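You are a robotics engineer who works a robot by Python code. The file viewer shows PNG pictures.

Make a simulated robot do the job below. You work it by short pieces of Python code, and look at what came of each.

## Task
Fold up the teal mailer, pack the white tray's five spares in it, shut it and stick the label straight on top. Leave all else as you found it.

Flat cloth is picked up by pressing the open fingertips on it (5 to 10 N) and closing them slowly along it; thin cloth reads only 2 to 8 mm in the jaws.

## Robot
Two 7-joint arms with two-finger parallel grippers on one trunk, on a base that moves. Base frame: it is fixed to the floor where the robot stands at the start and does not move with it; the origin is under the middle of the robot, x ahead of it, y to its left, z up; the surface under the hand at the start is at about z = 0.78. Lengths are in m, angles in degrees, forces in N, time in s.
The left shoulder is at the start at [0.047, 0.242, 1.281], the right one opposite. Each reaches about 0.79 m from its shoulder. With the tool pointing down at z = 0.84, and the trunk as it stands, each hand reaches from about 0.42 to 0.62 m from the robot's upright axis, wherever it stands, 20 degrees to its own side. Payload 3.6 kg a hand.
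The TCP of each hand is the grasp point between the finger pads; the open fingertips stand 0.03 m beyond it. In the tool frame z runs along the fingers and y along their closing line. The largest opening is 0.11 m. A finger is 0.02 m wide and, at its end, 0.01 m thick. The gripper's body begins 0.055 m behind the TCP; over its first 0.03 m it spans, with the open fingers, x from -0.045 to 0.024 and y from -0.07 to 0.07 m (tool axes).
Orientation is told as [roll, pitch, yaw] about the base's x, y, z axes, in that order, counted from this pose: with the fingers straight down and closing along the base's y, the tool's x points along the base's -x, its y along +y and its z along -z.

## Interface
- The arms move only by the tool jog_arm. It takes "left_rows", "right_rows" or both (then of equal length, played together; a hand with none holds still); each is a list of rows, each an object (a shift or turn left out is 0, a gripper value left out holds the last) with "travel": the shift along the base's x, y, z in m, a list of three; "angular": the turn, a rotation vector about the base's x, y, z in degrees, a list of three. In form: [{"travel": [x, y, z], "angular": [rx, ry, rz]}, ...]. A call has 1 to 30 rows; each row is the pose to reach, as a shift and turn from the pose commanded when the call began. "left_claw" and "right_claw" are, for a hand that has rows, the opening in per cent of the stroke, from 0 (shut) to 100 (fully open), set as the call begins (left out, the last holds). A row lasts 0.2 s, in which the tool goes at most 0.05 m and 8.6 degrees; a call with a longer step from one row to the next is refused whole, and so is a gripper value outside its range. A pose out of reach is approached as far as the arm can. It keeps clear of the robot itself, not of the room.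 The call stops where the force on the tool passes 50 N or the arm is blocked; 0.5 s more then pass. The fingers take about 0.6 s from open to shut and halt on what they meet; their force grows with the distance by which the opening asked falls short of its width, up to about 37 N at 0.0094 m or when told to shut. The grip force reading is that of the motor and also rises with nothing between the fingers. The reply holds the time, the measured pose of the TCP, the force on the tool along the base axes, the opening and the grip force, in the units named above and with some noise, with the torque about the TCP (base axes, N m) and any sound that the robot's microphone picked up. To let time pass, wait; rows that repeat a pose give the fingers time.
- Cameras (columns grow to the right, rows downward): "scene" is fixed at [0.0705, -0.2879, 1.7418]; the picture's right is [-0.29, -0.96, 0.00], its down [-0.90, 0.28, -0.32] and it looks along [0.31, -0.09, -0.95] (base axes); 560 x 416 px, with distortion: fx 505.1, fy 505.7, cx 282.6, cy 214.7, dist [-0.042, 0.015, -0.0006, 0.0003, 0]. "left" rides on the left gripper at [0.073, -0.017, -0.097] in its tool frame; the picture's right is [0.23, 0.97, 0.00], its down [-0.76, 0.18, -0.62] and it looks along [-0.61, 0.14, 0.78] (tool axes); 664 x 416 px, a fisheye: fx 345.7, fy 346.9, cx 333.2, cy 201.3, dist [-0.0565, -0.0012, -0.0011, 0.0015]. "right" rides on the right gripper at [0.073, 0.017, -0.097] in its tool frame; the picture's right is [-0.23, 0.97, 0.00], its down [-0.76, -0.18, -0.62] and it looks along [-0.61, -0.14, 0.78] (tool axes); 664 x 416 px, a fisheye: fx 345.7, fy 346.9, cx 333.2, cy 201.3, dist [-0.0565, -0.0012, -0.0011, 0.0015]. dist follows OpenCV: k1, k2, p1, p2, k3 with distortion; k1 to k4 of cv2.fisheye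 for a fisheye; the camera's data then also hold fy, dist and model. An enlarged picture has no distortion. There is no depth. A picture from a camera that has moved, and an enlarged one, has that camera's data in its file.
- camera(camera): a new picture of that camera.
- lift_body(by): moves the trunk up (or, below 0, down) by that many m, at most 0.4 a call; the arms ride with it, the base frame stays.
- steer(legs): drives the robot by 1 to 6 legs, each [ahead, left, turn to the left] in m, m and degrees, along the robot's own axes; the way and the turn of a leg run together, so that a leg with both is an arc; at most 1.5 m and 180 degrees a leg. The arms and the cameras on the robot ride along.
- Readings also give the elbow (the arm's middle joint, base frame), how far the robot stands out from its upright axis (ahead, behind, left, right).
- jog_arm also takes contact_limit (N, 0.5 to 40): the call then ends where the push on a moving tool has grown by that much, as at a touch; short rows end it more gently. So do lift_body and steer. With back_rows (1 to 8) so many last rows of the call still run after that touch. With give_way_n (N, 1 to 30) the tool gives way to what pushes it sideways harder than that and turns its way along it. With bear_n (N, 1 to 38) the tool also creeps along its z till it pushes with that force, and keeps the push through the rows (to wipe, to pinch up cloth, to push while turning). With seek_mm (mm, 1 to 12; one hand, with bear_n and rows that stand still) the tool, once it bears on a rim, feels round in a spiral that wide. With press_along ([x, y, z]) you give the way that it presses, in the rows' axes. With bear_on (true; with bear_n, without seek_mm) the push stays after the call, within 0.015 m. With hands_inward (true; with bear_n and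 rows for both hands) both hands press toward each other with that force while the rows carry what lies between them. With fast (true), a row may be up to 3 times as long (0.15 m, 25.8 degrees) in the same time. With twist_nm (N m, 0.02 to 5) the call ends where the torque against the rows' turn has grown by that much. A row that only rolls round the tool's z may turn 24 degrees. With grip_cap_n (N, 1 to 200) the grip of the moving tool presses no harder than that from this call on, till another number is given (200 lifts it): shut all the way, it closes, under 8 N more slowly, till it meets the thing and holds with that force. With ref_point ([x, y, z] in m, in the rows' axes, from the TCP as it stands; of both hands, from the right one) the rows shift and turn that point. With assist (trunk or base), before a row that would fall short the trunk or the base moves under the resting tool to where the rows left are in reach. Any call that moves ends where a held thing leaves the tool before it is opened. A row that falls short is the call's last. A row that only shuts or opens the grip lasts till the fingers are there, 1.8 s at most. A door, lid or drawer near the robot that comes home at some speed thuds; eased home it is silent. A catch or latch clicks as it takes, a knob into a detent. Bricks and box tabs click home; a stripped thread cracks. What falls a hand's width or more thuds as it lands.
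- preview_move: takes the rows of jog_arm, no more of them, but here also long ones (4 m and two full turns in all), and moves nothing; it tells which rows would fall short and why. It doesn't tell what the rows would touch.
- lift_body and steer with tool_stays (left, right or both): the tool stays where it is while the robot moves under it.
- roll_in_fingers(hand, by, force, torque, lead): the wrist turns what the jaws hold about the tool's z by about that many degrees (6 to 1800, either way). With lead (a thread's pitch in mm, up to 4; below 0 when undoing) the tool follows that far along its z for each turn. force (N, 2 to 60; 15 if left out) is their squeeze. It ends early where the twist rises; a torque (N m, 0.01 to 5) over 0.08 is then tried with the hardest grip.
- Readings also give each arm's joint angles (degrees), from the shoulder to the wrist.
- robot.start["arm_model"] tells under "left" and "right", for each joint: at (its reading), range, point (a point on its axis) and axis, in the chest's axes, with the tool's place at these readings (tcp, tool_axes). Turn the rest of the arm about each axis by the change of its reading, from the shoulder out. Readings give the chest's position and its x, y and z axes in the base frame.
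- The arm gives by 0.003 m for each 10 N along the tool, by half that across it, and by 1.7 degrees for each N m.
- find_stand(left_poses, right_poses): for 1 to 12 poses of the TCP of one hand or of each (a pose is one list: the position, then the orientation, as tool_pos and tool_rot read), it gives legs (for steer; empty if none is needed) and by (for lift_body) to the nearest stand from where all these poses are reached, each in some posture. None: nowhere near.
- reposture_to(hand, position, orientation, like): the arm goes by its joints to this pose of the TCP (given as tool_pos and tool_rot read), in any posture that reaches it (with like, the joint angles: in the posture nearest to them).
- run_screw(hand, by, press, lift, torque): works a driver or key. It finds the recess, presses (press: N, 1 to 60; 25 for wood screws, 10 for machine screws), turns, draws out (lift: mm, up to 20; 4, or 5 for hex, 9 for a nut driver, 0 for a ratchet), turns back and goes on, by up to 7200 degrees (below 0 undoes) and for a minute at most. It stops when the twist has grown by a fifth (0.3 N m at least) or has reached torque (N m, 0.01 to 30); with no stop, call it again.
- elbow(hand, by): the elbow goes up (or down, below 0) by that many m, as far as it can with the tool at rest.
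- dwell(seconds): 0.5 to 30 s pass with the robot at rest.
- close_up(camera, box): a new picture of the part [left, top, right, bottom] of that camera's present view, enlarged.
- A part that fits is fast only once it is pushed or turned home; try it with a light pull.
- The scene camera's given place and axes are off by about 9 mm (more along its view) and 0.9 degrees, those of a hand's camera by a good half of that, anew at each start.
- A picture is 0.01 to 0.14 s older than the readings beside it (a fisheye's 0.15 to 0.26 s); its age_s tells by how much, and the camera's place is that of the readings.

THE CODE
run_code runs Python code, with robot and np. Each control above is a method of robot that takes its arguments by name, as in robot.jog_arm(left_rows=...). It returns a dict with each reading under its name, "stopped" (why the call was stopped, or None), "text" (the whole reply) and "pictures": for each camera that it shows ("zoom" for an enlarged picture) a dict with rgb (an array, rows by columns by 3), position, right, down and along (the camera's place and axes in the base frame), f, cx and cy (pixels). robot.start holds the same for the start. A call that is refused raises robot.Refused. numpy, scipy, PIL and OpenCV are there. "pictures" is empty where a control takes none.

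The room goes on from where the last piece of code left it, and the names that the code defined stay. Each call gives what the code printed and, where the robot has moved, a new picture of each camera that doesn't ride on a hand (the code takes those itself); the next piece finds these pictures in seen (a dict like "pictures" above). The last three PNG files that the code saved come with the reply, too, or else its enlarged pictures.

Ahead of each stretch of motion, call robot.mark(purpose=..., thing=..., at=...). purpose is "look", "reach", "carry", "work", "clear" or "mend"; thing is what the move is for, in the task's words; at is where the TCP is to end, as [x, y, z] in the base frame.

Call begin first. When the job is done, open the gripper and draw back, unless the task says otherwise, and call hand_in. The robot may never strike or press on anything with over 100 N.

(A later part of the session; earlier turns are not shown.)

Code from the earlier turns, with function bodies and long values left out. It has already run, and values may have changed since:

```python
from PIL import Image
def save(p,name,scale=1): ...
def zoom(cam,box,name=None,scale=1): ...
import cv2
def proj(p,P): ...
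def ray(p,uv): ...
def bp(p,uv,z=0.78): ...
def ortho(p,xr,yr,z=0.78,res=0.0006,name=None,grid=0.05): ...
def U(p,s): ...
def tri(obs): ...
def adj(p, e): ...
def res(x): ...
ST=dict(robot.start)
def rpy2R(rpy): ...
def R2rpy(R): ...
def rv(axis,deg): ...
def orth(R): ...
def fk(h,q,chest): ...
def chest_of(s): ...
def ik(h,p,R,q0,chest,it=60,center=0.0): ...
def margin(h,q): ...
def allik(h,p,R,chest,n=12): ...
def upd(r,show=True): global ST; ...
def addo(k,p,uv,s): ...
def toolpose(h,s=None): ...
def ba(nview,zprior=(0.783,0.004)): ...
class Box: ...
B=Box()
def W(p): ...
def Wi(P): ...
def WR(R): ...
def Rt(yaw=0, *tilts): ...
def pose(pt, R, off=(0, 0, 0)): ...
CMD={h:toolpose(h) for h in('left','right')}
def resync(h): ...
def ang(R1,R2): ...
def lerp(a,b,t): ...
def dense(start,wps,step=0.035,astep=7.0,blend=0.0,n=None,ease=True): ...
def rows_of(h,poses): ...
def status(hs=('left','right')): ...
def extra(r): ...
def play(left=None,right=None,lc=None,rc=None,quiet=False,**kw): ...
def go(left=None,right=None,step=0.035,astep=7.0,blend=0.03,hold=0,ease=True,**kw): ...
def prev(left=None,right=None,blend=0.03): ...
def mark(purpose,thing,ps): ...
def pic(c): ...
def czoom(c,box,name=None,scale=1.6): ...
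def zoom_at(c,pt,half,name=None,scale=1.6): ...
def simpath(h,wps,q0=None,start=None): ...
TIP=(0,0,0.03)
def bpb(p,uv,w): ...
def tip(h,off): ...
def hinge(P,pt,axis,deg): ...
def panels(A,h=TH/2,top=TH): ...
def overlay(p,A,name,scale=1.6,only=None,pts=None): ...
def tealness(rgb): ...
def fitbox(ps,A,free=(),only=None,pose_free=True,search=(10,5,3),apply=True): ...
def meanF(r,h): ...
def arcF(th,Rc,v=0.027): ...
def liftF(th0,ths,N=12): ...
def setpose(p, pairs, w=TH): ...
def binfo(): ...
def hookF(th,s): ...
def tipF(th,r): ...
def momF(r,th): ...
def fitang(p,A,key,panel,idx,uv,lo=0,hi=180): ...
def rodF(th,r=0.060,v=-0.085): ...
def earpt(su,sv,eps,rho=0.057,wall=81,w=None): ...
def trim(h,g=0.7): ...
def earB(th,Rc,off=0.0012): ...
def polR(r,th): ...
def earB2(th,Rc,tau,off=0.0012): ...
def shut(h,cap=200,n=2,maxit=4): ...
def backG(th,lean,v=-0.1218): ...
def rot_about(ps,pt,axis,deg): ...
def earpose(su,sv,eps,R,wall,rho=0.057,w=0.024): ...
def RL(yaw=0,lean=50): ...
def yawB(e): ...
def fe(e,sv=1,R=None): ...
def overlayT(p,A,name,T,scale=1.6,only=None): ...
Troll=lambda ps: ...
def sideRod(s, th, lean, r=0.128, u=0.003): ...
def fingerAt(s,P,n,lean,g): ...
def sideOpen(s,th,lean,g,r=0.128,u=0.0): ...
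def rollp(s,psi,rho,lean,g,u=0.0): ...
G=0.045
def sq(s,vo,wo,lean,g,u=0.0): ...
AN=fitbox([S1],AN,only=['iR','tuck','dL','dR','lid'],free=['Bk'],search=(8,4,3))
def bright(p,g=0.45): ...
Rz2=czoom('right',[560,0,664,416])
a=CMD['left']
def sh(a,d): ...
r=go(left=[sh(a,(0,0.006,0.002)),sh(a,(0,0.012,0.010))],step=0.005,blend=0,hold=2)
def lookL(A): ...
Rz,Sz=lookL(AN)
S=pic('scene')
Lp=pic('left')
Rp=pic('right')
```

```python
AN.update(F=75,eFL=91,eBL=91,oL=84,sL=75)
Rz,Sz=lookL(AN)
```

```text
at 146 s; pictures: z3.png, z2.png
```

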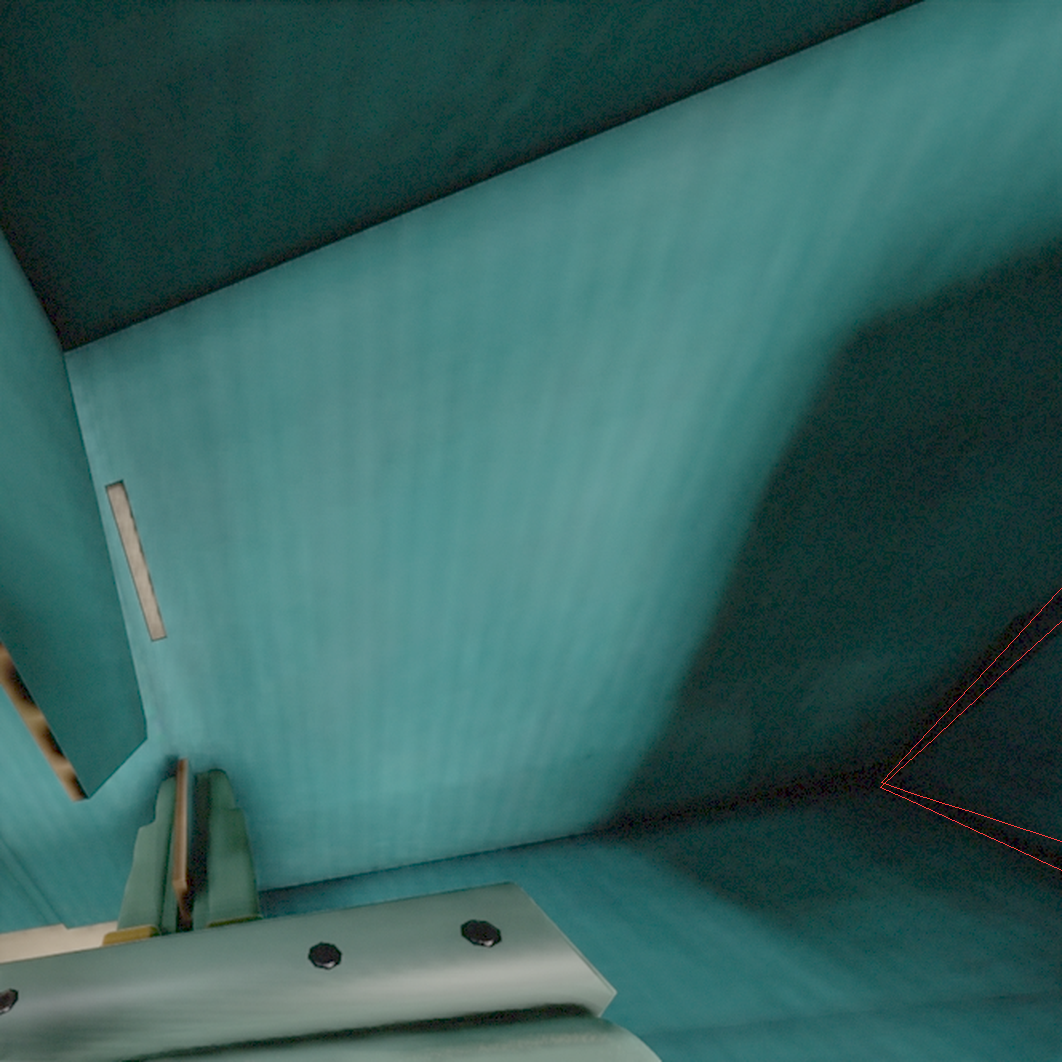

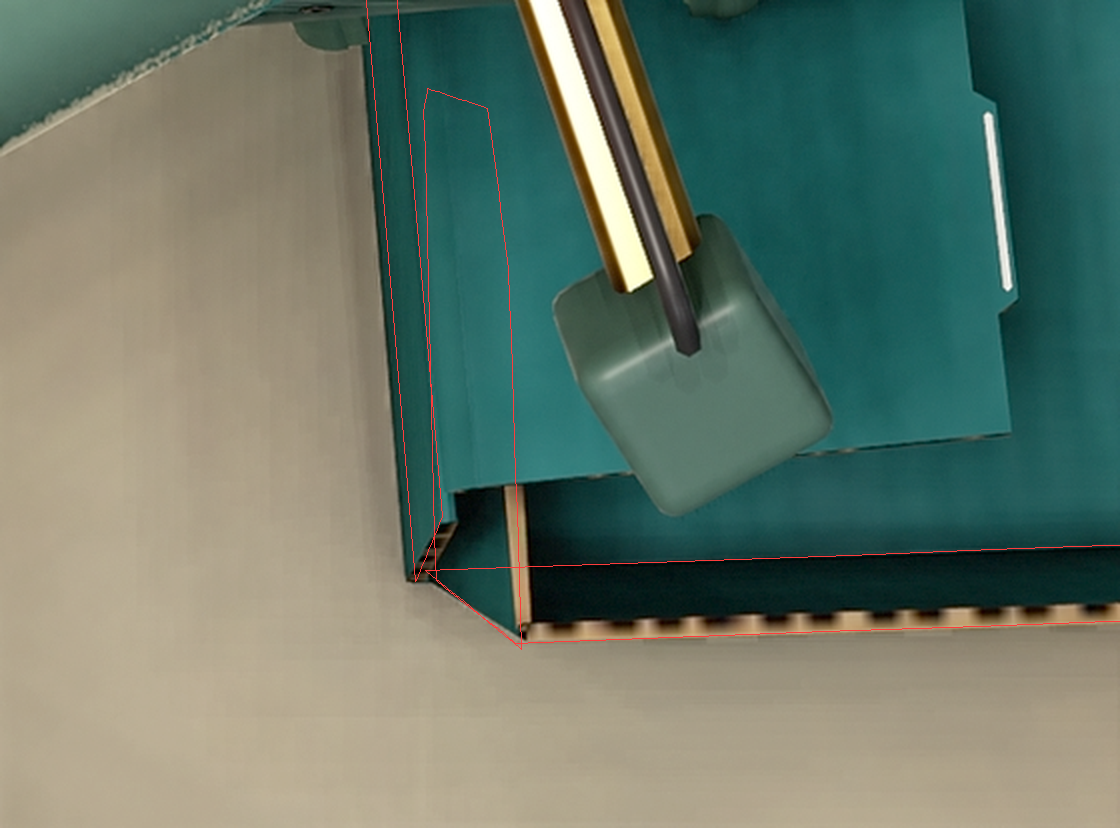

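```python
def roll2(s,th,psi,rho,lean,g,u=0.0):
    t=np.radians(th); p=np.radians(psi)
    H=np.array([u,s*(0.1268+0.0776*np.cos(t)),0.0014+0.0776*np.sin(t)])
    n=np.array([0,s*np.cos(p),np.sin(p)])
    return fingerAt(s,H+rho*np.array([0,-s*np.sin(p),np.cos(p)])+0.0014*n,n,lean,g)
wp=[roll2(1,85,82,0.041,11,G,-0.004),roll2(1,86,94,0.041,9,G,-0.003),roll2(1,87,106,0.0405,7,G,-0.002),roll2(1,87.5,118,0.040,5,G,-0.002)]
for w in wp: print(Wi(w[0]).round(4), Wi(w[0]+w[1]@np.array([0,-G/2,0.03])).round(4), Wi(w[0]+w[1]@np.array([0,G/2,0.03])).round(4))
mark('work','teal mailer left side wall',wp[-1])
r=go(left=wp,step=0.006,blend=0.004,contact_limit=16)
status()
AN.update(oL=87,sL=110,F=82)
Rz,Sz=lookL(AN)
save(bright(pic('left')),'l.png',1.6)
```

```text
[-0.004  0.121  0.111] [-0.004   0.0932  0.0858] [-0.004   0.1373  0.0772]
[-0.003   0.1181  0.1035] [-0.003   0.0912  0.0773] [-0.003   0.1357  0.0703]
[-0.002   0.1175  0.0961] [-0.002   0.0915  0.0691] [-0.002   0.1362  0.0636]
[-0.002   0.1192  0.0893] [-0.002   0.0942  0.0614] [-0.002   0.139   0.0575]
  >> left joints allow a turn about the tool's z of: [250.0, -80.0] | stops so far: 2, the hardest at 55 N | stopped in row 6 (left hand): the force on the tool changed by as much as was asked; the commanded pose now lies on the row's line, as far along as the tool got
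STOPPED stopped in row 6 (left hand): the force on the tool changed by as much as was asked; the commanded pose now lies on the row's line, as far along as the tool got
left uvw [-0.0039  0.1179  0.1078] rpy [-9.6  0.4 -0.2] F [-1.9  0.1  3.8] M [-0.08  0.02 -0.07] grip 0.0452 0.8 err [-0.3  0.1  1.1] q [ 60  36 -87 105  89 -87  85]
left uvw [-0.0039  0.1179  0.1078] rpy [-9.6  0.4 -0.2] F [-1.9  0.1  3.8] M [-0.08  0.02 -0.07] grip 0.0452 0.8 err [-0.3  0.1  1.1] q [ 60  36 -87 105  89 -87  85]
right uvw [ 0.0253 -0.1204  0.0325] rpy [-0.1 -0.9 -1. ] F [-0.9 -5.3 19.9] M [-0.04  0.01 -0.16] grip 0.0024 37.4 err [-0.1 -0.6  6.1] q [  78   24 -124   98   81  -63  114]
at 147 s; pictures: scene, z3.png, z2.png, l.png
```

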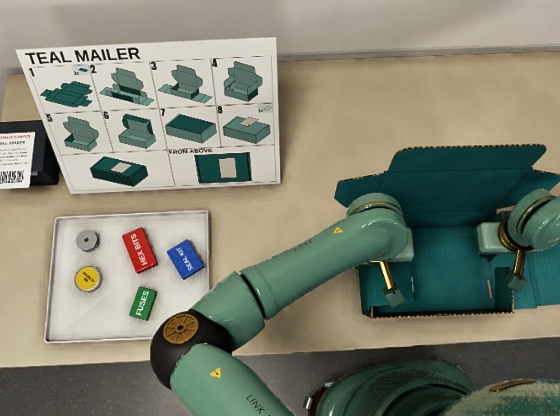

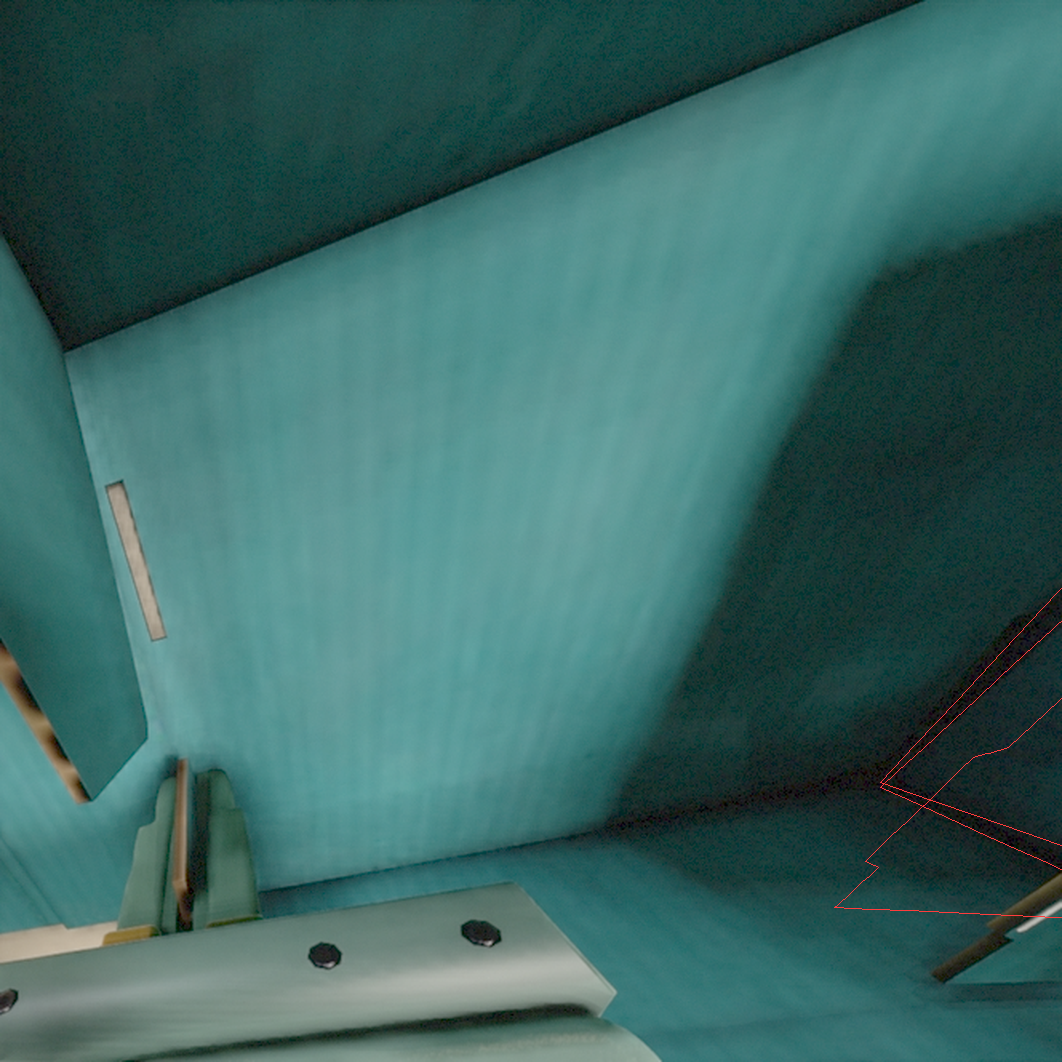

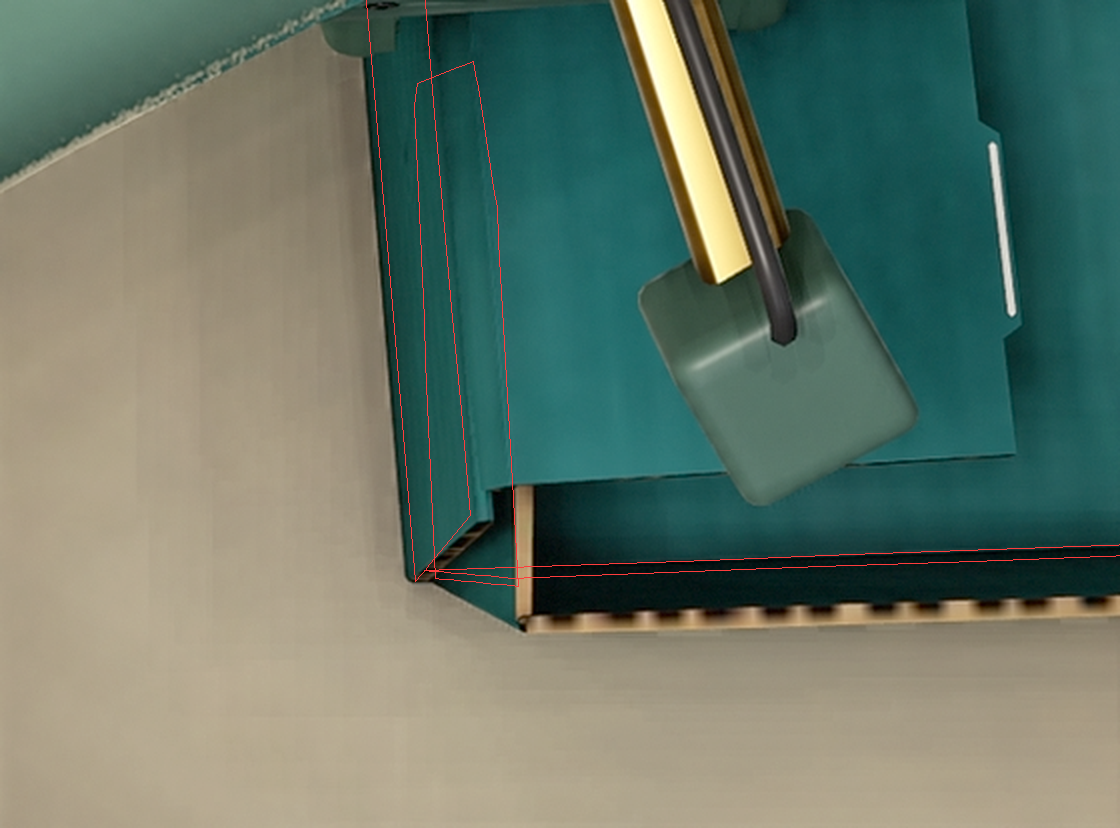

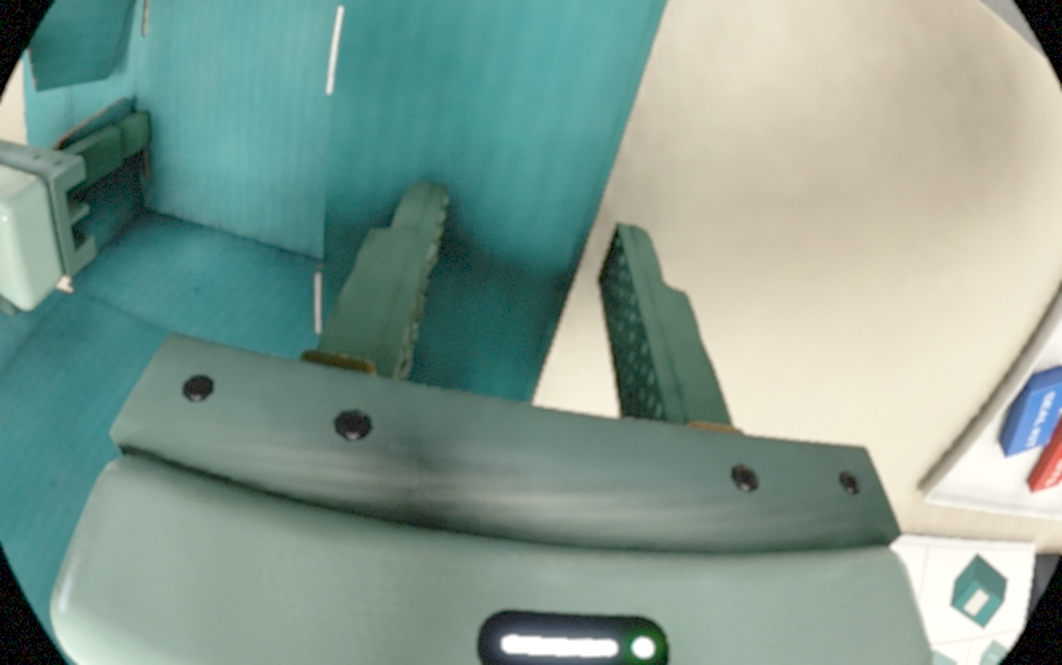

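```python
Lp=pic('left')
Lz=czoom('left',[150,0,400,250],'lz.png',1.4)
AN.update(oL=89,sL=88,iL=0,F=78)
overlay(bright(Lz),AN,'lz.png',1.4,only=['iL','oL'])
Sz=czoom('scene',[345,275,425,335]); overlay(bright(Sz,0.7),AN,'z2.png',2,only=['eFL','F','oL','iL'])
Rz=czoom('right',[564,100,664,260]); overlay(bright(Rz,0.5),AN,'z3.png',only=['eBL','eFL','iL','oL'])
print(Lz['rgb'].shape,Sz['rgb'].shape,Rz['rgb'].shape)
```

```text
(664, 664, 3) (414, 560, 3) (664, 664, 3)
at 147 s; pictures: lz.png, z2.png, z3.png
```

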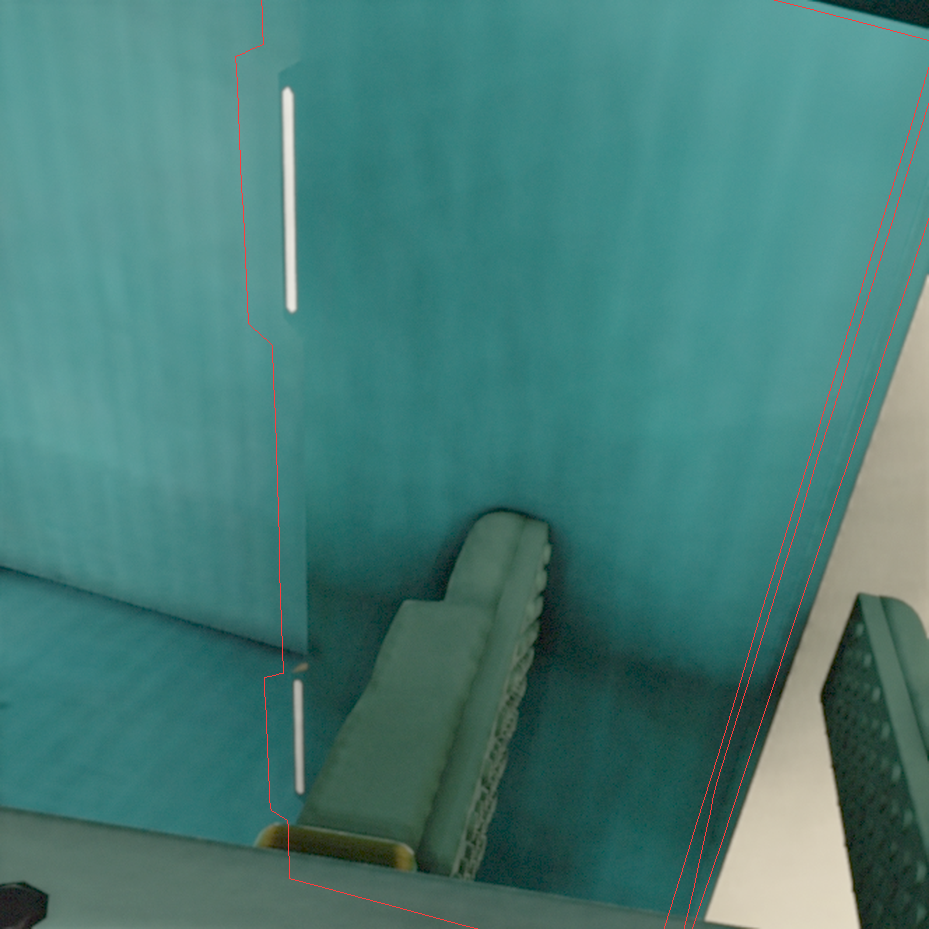

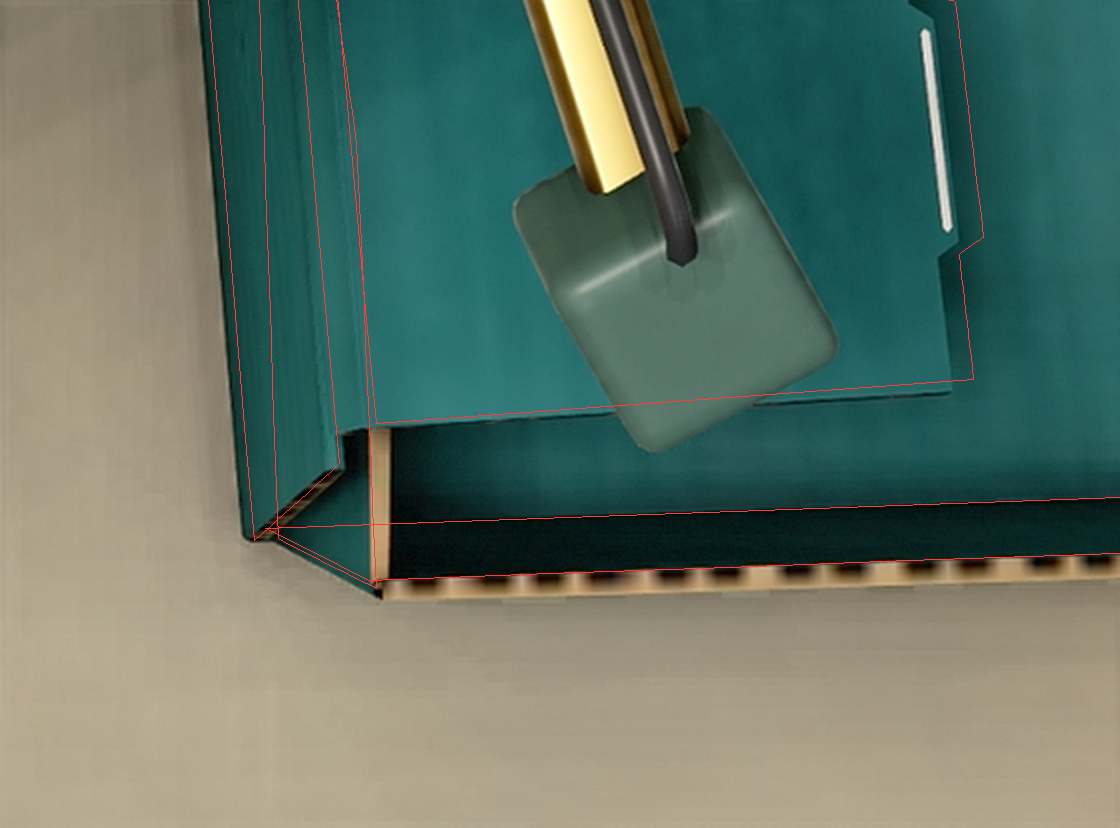

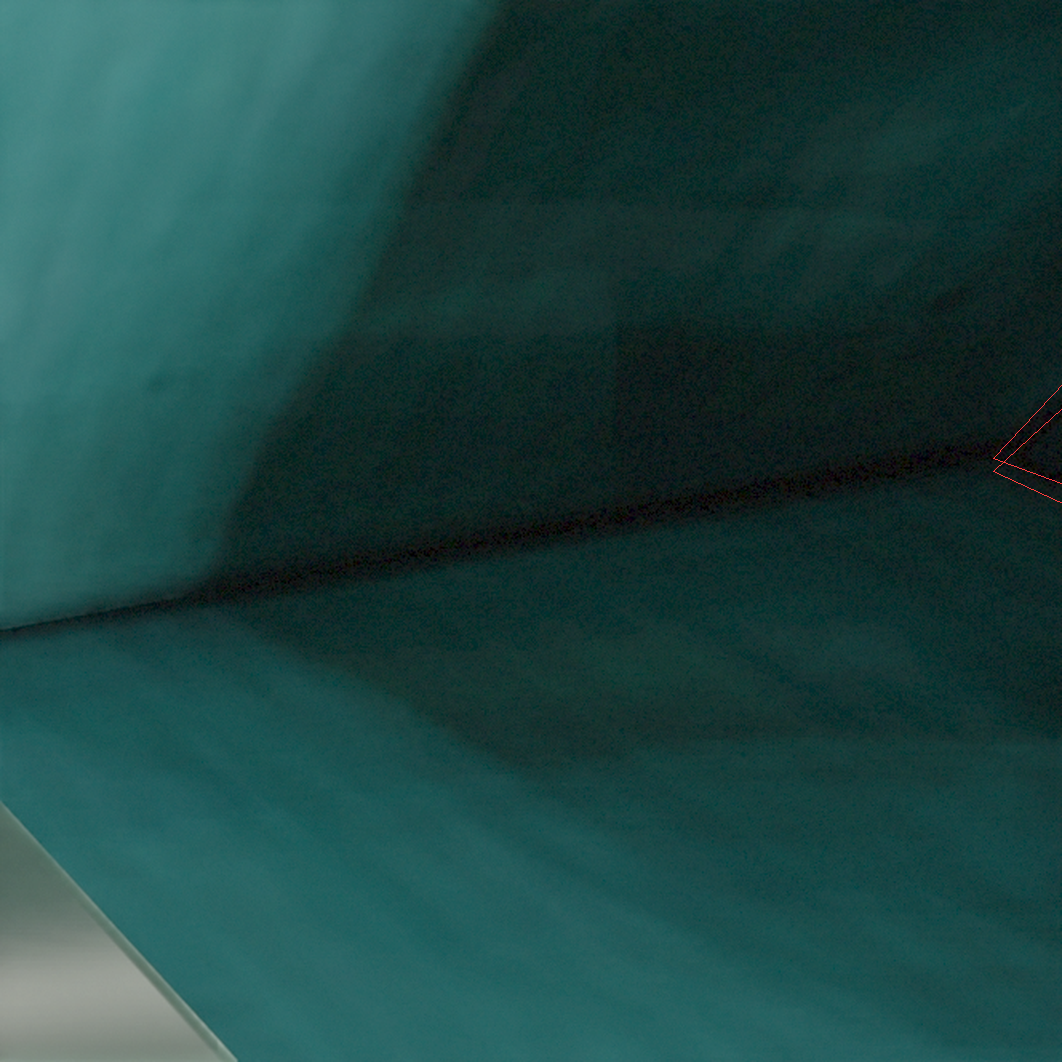

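```python
def px(uv,s): return (np.array(uv,float)+0.5)/s-0.5
for a,b in (((287,88),(948,232)),((291,311),(925,30))):
    X,e=tri([(Lz,px(a,1.4)),(Sz,px(b,2))]); print(Wi(X).round(4),np.round(e,4))
for uv in ((287,88),(291,311),(298,682),(300,793)):
    print([bpb(Lz,px(uv,1.4),w).round(4) for w in (0.075,0.08,0.085,0.09)])
Lz2=czoom('left',[340,20,440,120],None)
im=np.asarray(Lz2['rgb']).astype(float); g=im[...,1]; g=cv2.GaussianBlur(g,(0,0),1.5); lo,hi=np.percentile(g[g<np.percentile(g,60)],[1,99.5]); 
Image.fromarray(np.clip((g-lo)/(hi-lo+10)*255,0,255).astype(np.uint8)).resize((1000,1000)).save('a.png')
Sz2=czoom('scene',[355,297,383,325],None); save(bright(Sz2,0.6),'b.png',2)
Rz=czoom('right',[560,0,664,300]); overlay(bright(Rz),AN,'z3.png',only=['eBL','eFL','iL','oL'])
```

```text
[-0.0567  0.0462  0.0747] [0.0003 0.0003]
[-0.031   0.047   0.0769] [0.0005 0.0005]
[array([-0.0564,  0.0463,  0.075 ]), array([-0.0571,  0.0489,  0.08  ]), array([-0.0578,  0.0515,  0.085 ]), array([-0.0585,  0.0541,  0.09  ])]
[array([-0.03  ,  0.0462,  0.075 ]), array([-0.0316,  0.0488,  0.08  ]), array([-0.0333,  0.0514,  0.085 ]), array([-0.035,  0.054,  0.09 ])]
[array([0.0334, 0.0461, 0.075 ]), array([0.0294, 0.0487, 0.08  ]), array([0.0255, 0.0513, 0.085 ]), array([0.0215, 0.0539, 0.09  ])]
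[array([0.0597, 0.046 , 0.075 ]), array([0.0548, 0.0487, 0.08  ]), array([0.0499, 0.0513, 0.085 ]), array([0.045 , 0.0539, 0.09  ])]
at 147 s; pictures: a.png, b.png, z3.png
```

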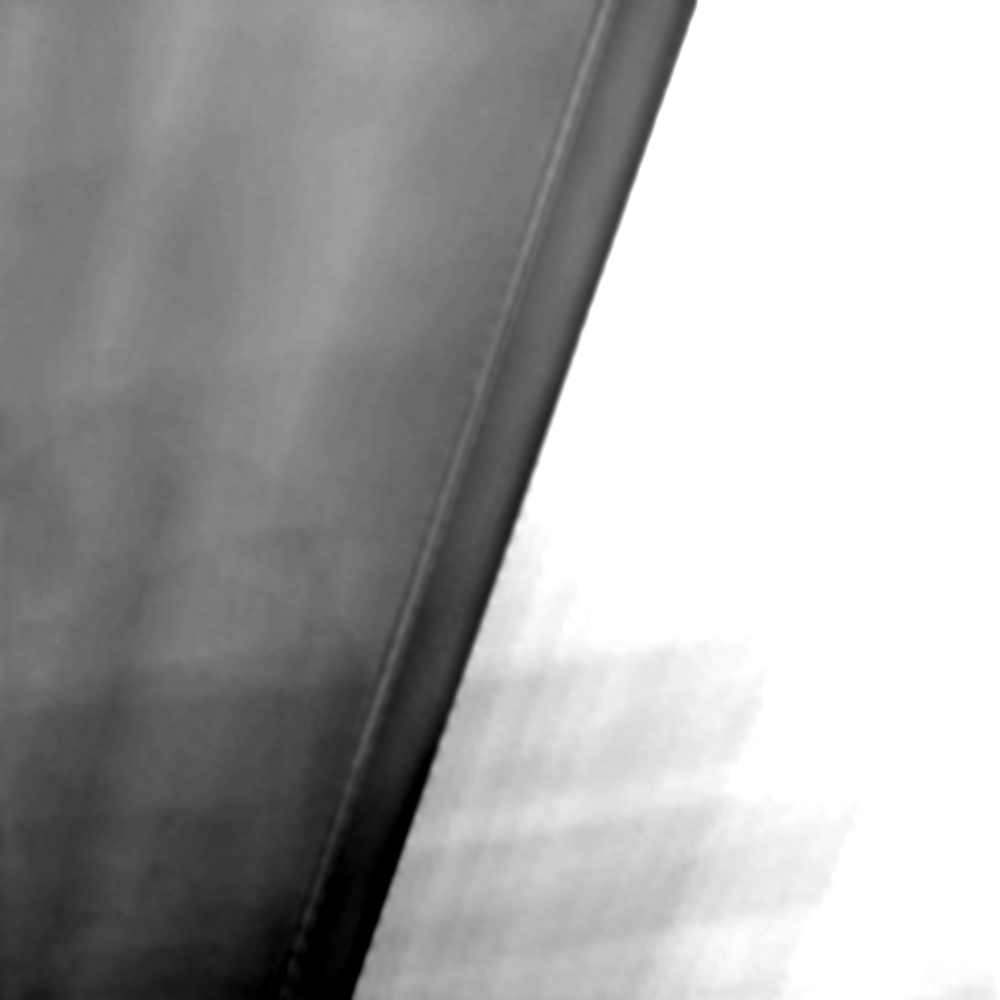

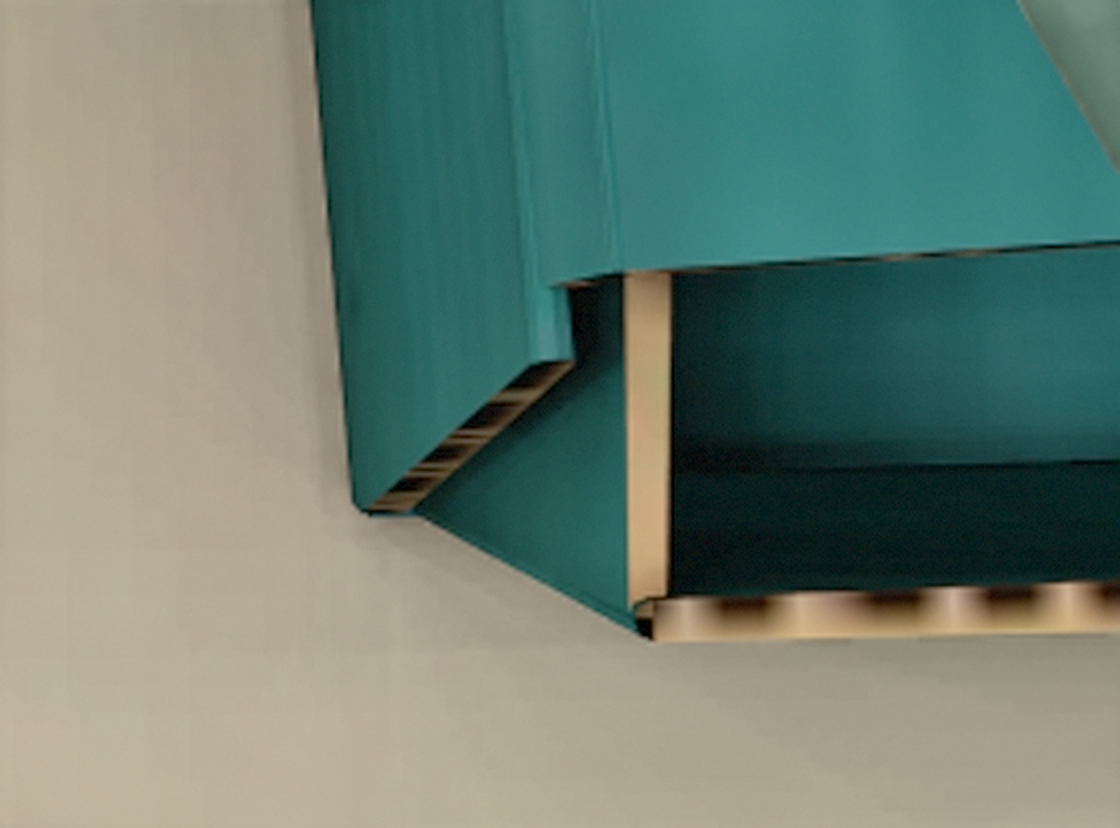

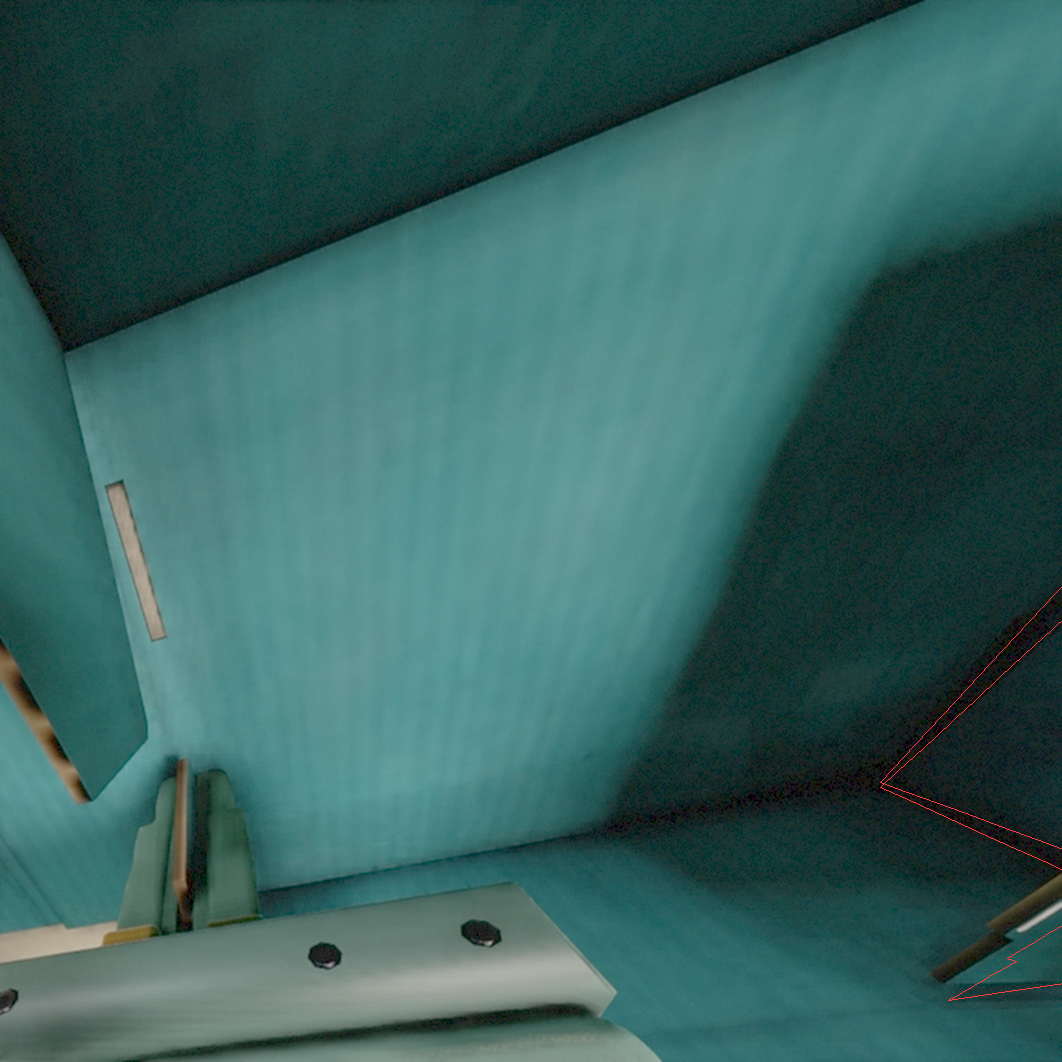

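```python
c0=CMD['right']
pre=[sh(c0,(0,0,0.003)),sh(c0,(0,0,0.006)),sh(c0,(0,0,0.009))]
wp=[pose((0.008,-0.123,0.055),Rt(12),TIP),pose((0,-0.127,0.099),Rt(50),TIP),pose((0,-0.127,0.099),Rt(90),TIP)]
simpath('right',wp,start=pre[-1])
rows=pre+dense(pre[-1],wp,0.03,8,0.02)
print(len(rows))
for p,R in rows: 
    print(Wi(p+R@np.array([0,0.05,0.03])).round(3),Wi(p+R@np.array([0,-0.05,0.03])).round(3),R2rpy(B.R.T@R).round(0))
print(robot.preview_move(right_rows=rows_of('right',rows))['text'][:400])
```

```text
right end q [  62.   37.  -90.  116.   90. -102.   32.] worst err 0.0000 min margin 28 elbow [-0.02 -0.41  0.36]
16
[ 0.027 -0.07  -0.001] [ 0.025 -0.17  -0.001] [-0. -1. -1.]
[ 0.027 -0.07   0.002] [ 0.025 -0.17   0.002] [-0. -1. -1.]
[ 0.027 -0.07   0.005] [ 0.025 -0.17   0.005] [-0. -1. -1.]
[ 0.019 -0.071  0.019] [ 0.023 -0.171  0.019] [-0. -1.  3.]
[ 0.003 -0.073  0.044] [ 0.02  -0.172  0.044] [-0. -0. 10.]
[-0.007 -0.076  0.059] [ 0.023 -0.171  0.059] [-0. -0. 17.]
[-0.016 -0.079  0.07 ] [ 0.027 -0.17   0.07 ] [-0. -0. 25.]
[-0.023 -0.083  0.079] [ 0.031 -0.167  0.079] [ 0.  0. 33.]
[-0.03  -0.088  0.087] [ 0.035 -0.164  0.087] [ 0.  0. 40.]
[-0.036 -0.093  0.092] [ 0.038 -0.16   0.092] [ 0.  0. 48.]
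[-0.041 -0.099  0.096] [ 0.042 -0.155  0.096] [ 0.  0. 56.]
[-0.045 -0.104  0.098] [ 0.045 -0.149  0.098] [ 0.  0. 63.]
[-0.047 -0.111  0.099] [ 0.047 -0.143  0.099] [ 0.  0. 71.]
[-0.049 -0.117  0.099] [ 0.049 -0.137  0.099] [ 0.  0. 79.]
[-0.05  -0.124  0.099] [ 0.05  -0.13   0.099] [ 0.  0. 86.]
[-0.05  -0.127  0.099] [ 0.05  -0.127  0.099] [ 0.  0. 90.]
every row is in reach
at 147 s; pictures: scene
```

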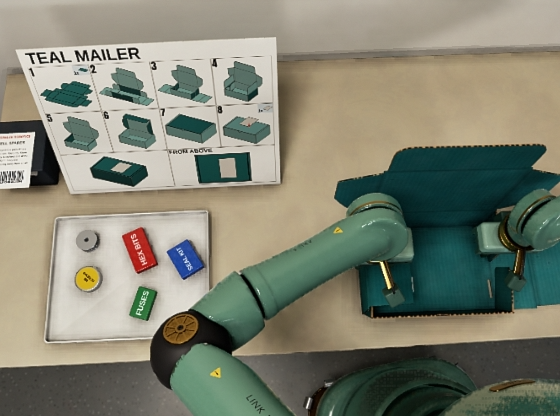

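```python
pre=[sh(c0,(0,0,0.005)),sh(c0,(0,0,0.008)),sh(c0,(0,0,0.011))]
rows=pre+dense(pre[-1],wp,0.03,8,0.02)
mark('reach','teal mailer right ears',wp[-1])
r=play(right=rows,rc=88); status(['left'])
Rp=pic('right'); AN.update(Bk=80,F=78,eFR=85,eBR=85,sL=40,iL=57)
overlay(bright(Rp),AN,'r.png',2,only=['e','F','Bk','base','oR'])
S=czoom('scene',[330,130,560,340]); overlay(bright(S,0.7),AN,'s.png',2,only=['F','Bk','lid','tuck','base'])
```

```text
>> right joints allow a turn about the tool's z of: [60.0, -290.0] | stops so far: 3, the hardest at 84 N | stopped in row 2 (right hand): the force on the tool passed its limit at 84 N (the readings are from after the stop); the commanded pose is now the measured one
STOPPED stopped in row 2 (right hand): the force on the tool passed its limit at 84 N (the readings are from after the stop); the commanded pose is now the measured one
right uvw [ 0.0254 -0.1221  0.0326] rpy [-0.1 -0.3 -1. ] F [-0.9  0.6  0.2] M [-0.01 -0.    0.05] grip 0.0242 0.0 err [0. 0. 0.] q [  78   25 -124   98   82  -63  114]
left uvw [-0.0017  0.118   0.1084] rpy [-9.6  0.4 -0.3] F [-0.5 -0.4  2. ] M [-0.07 -0.03 -0.03] grip 0.0451 0.1 err [2.  0.2 1.7] q [ 60  36 -87 106  90 -87  86]
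at 148 s; hardest force stop 84 N; pictures: scene, r.png, s.png
```

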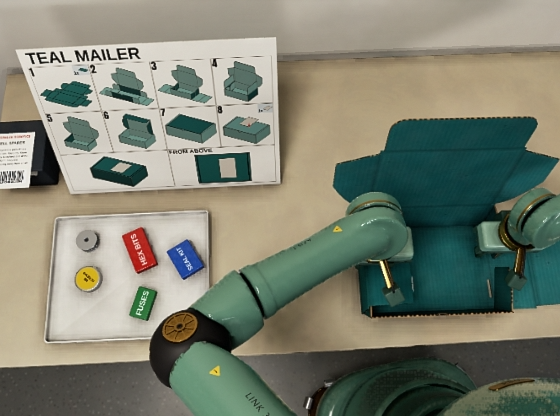

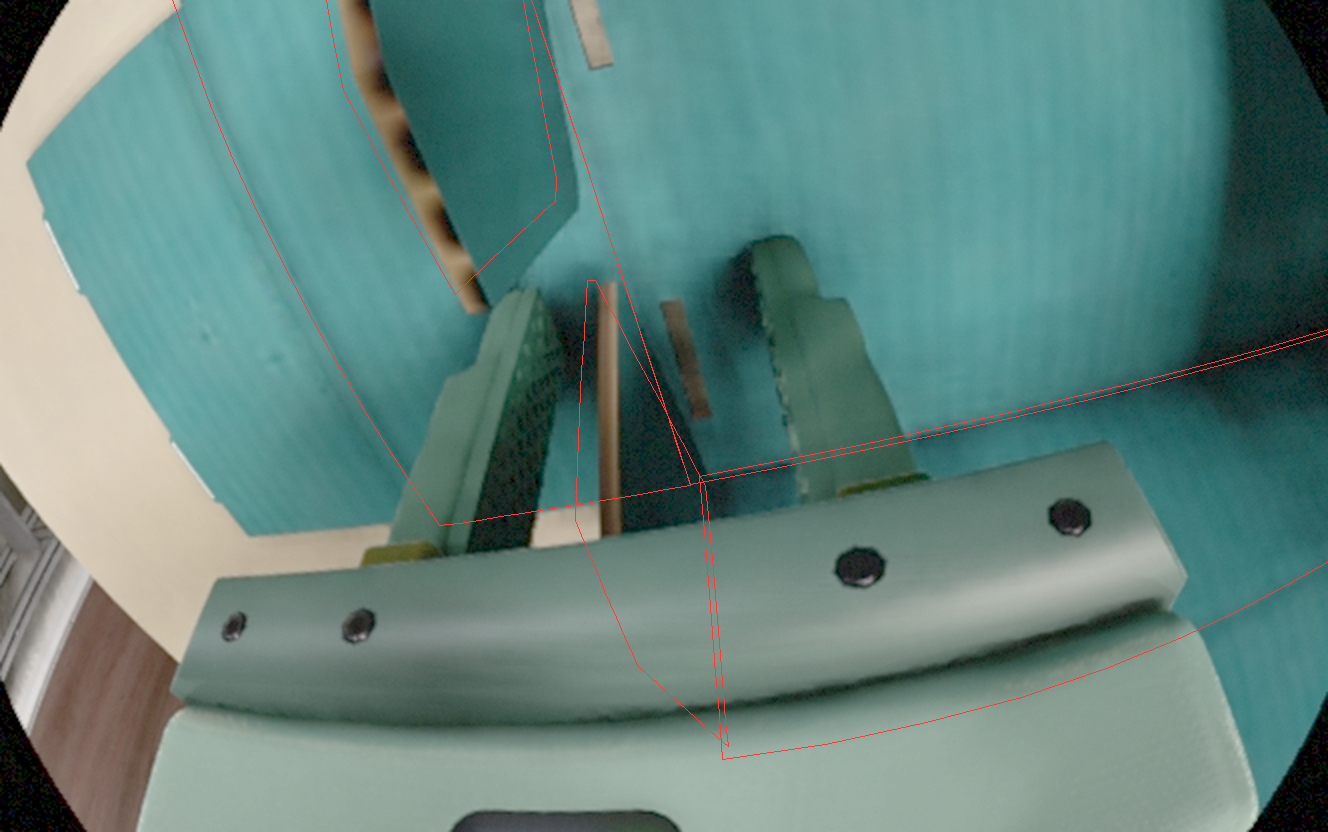

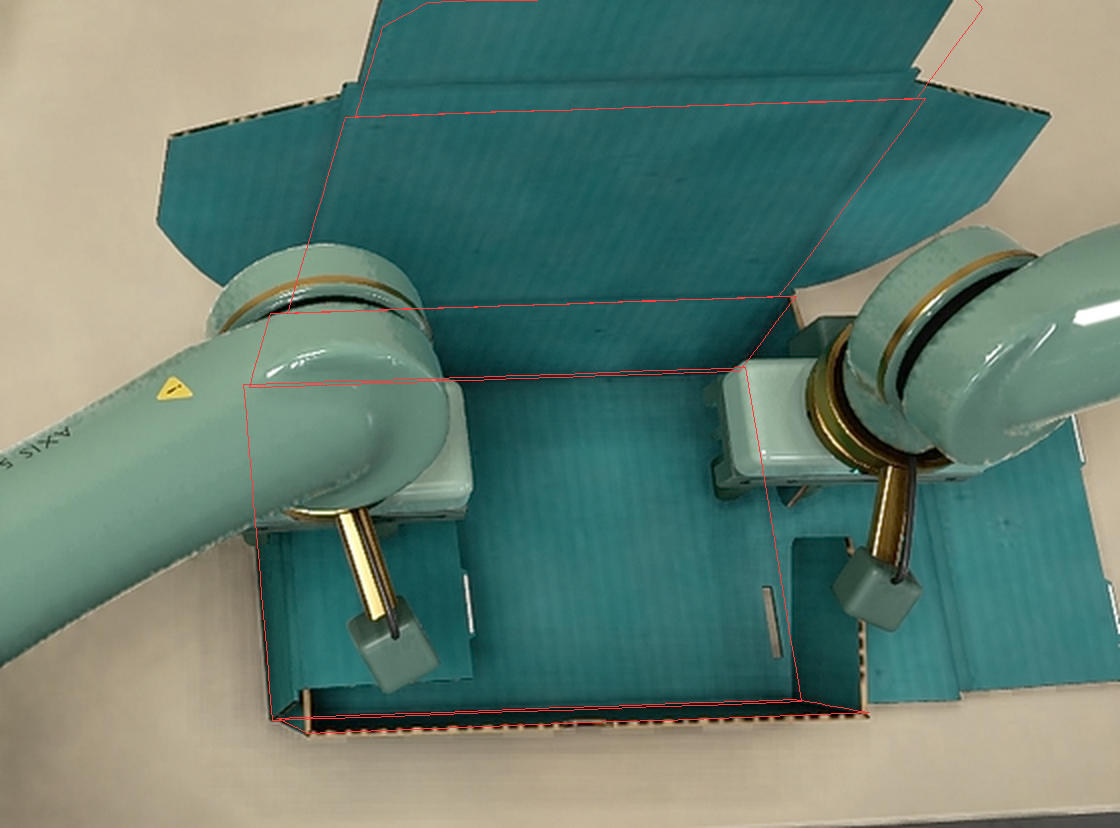

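```python
CMD['right']=toolpose('right')
c0=CMD['right']
mark('reach','teal mailer right ears',wp[-1])
r=play(right=[sh(c0,(-0.002,-0.001,0.012)),sh(c0,(-0.008,-0.002,0.035))],quiet=True)
print(ST['right_grip_width'],ST['right_force'])
if not r['stopped']:
    wp=[pose((0.006,-0.125,0.065),Rt(12),TIP),pose((0,-0.127,0.099),Rt(50),TIP),pose((0,-0.127,0.099),Rt(90),TIP)]
    r=go(right=wp,step=0.03,astep=8,blend=0.02,rc=88)
status(['left'])
Rp=pic('right'); AN.update(Bk=79,F=78,eFR=86,eBR=87,lid=-2)
overlay(bright(Rp),AN,'r.png',2,only=['e','F','Bk','base','oR','iL'])
S=czoom('scene',[330,130,560,340]); overlay(bright(S,0.7),AN,'s.png',2,only=['F','Bk','lid','tuck','base'])
```

```text
>> right joints allow a turn about the tool's z of: [50.0, -290.0] | stops so far: 3, the hardest at 84 N
0.0242 [-0.5, 0.4, -0.2]
  >> right joints allow a turn about the tool's z of: [140.0, -200.0] | stops so far: 3, the hardest at 84 N
right uvw [-0.0011 -0.1266  0.129 ] rpy [ 0.  -0.6 90. ] F [-0.3  0.2 -1. ] M [ 0.   -0.01  0.  ] grip 0.0974 0.1 err [-1.1  0.4  0. ] q [  92   29 -125  117   89  -69   33]
left uvw [-0.0016  0.1178  0.1079] rpy [-9.7  0.3 -0.3] F [-1.1 -0.1  2. ] M [-0.03  0.   -0.04] grip 0.0451 0.1 err [2.  0.  1.2] q [ 60  36 -87 106  90 -87  86]
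at 152 s; pictures: scene, r.png, s.png
```

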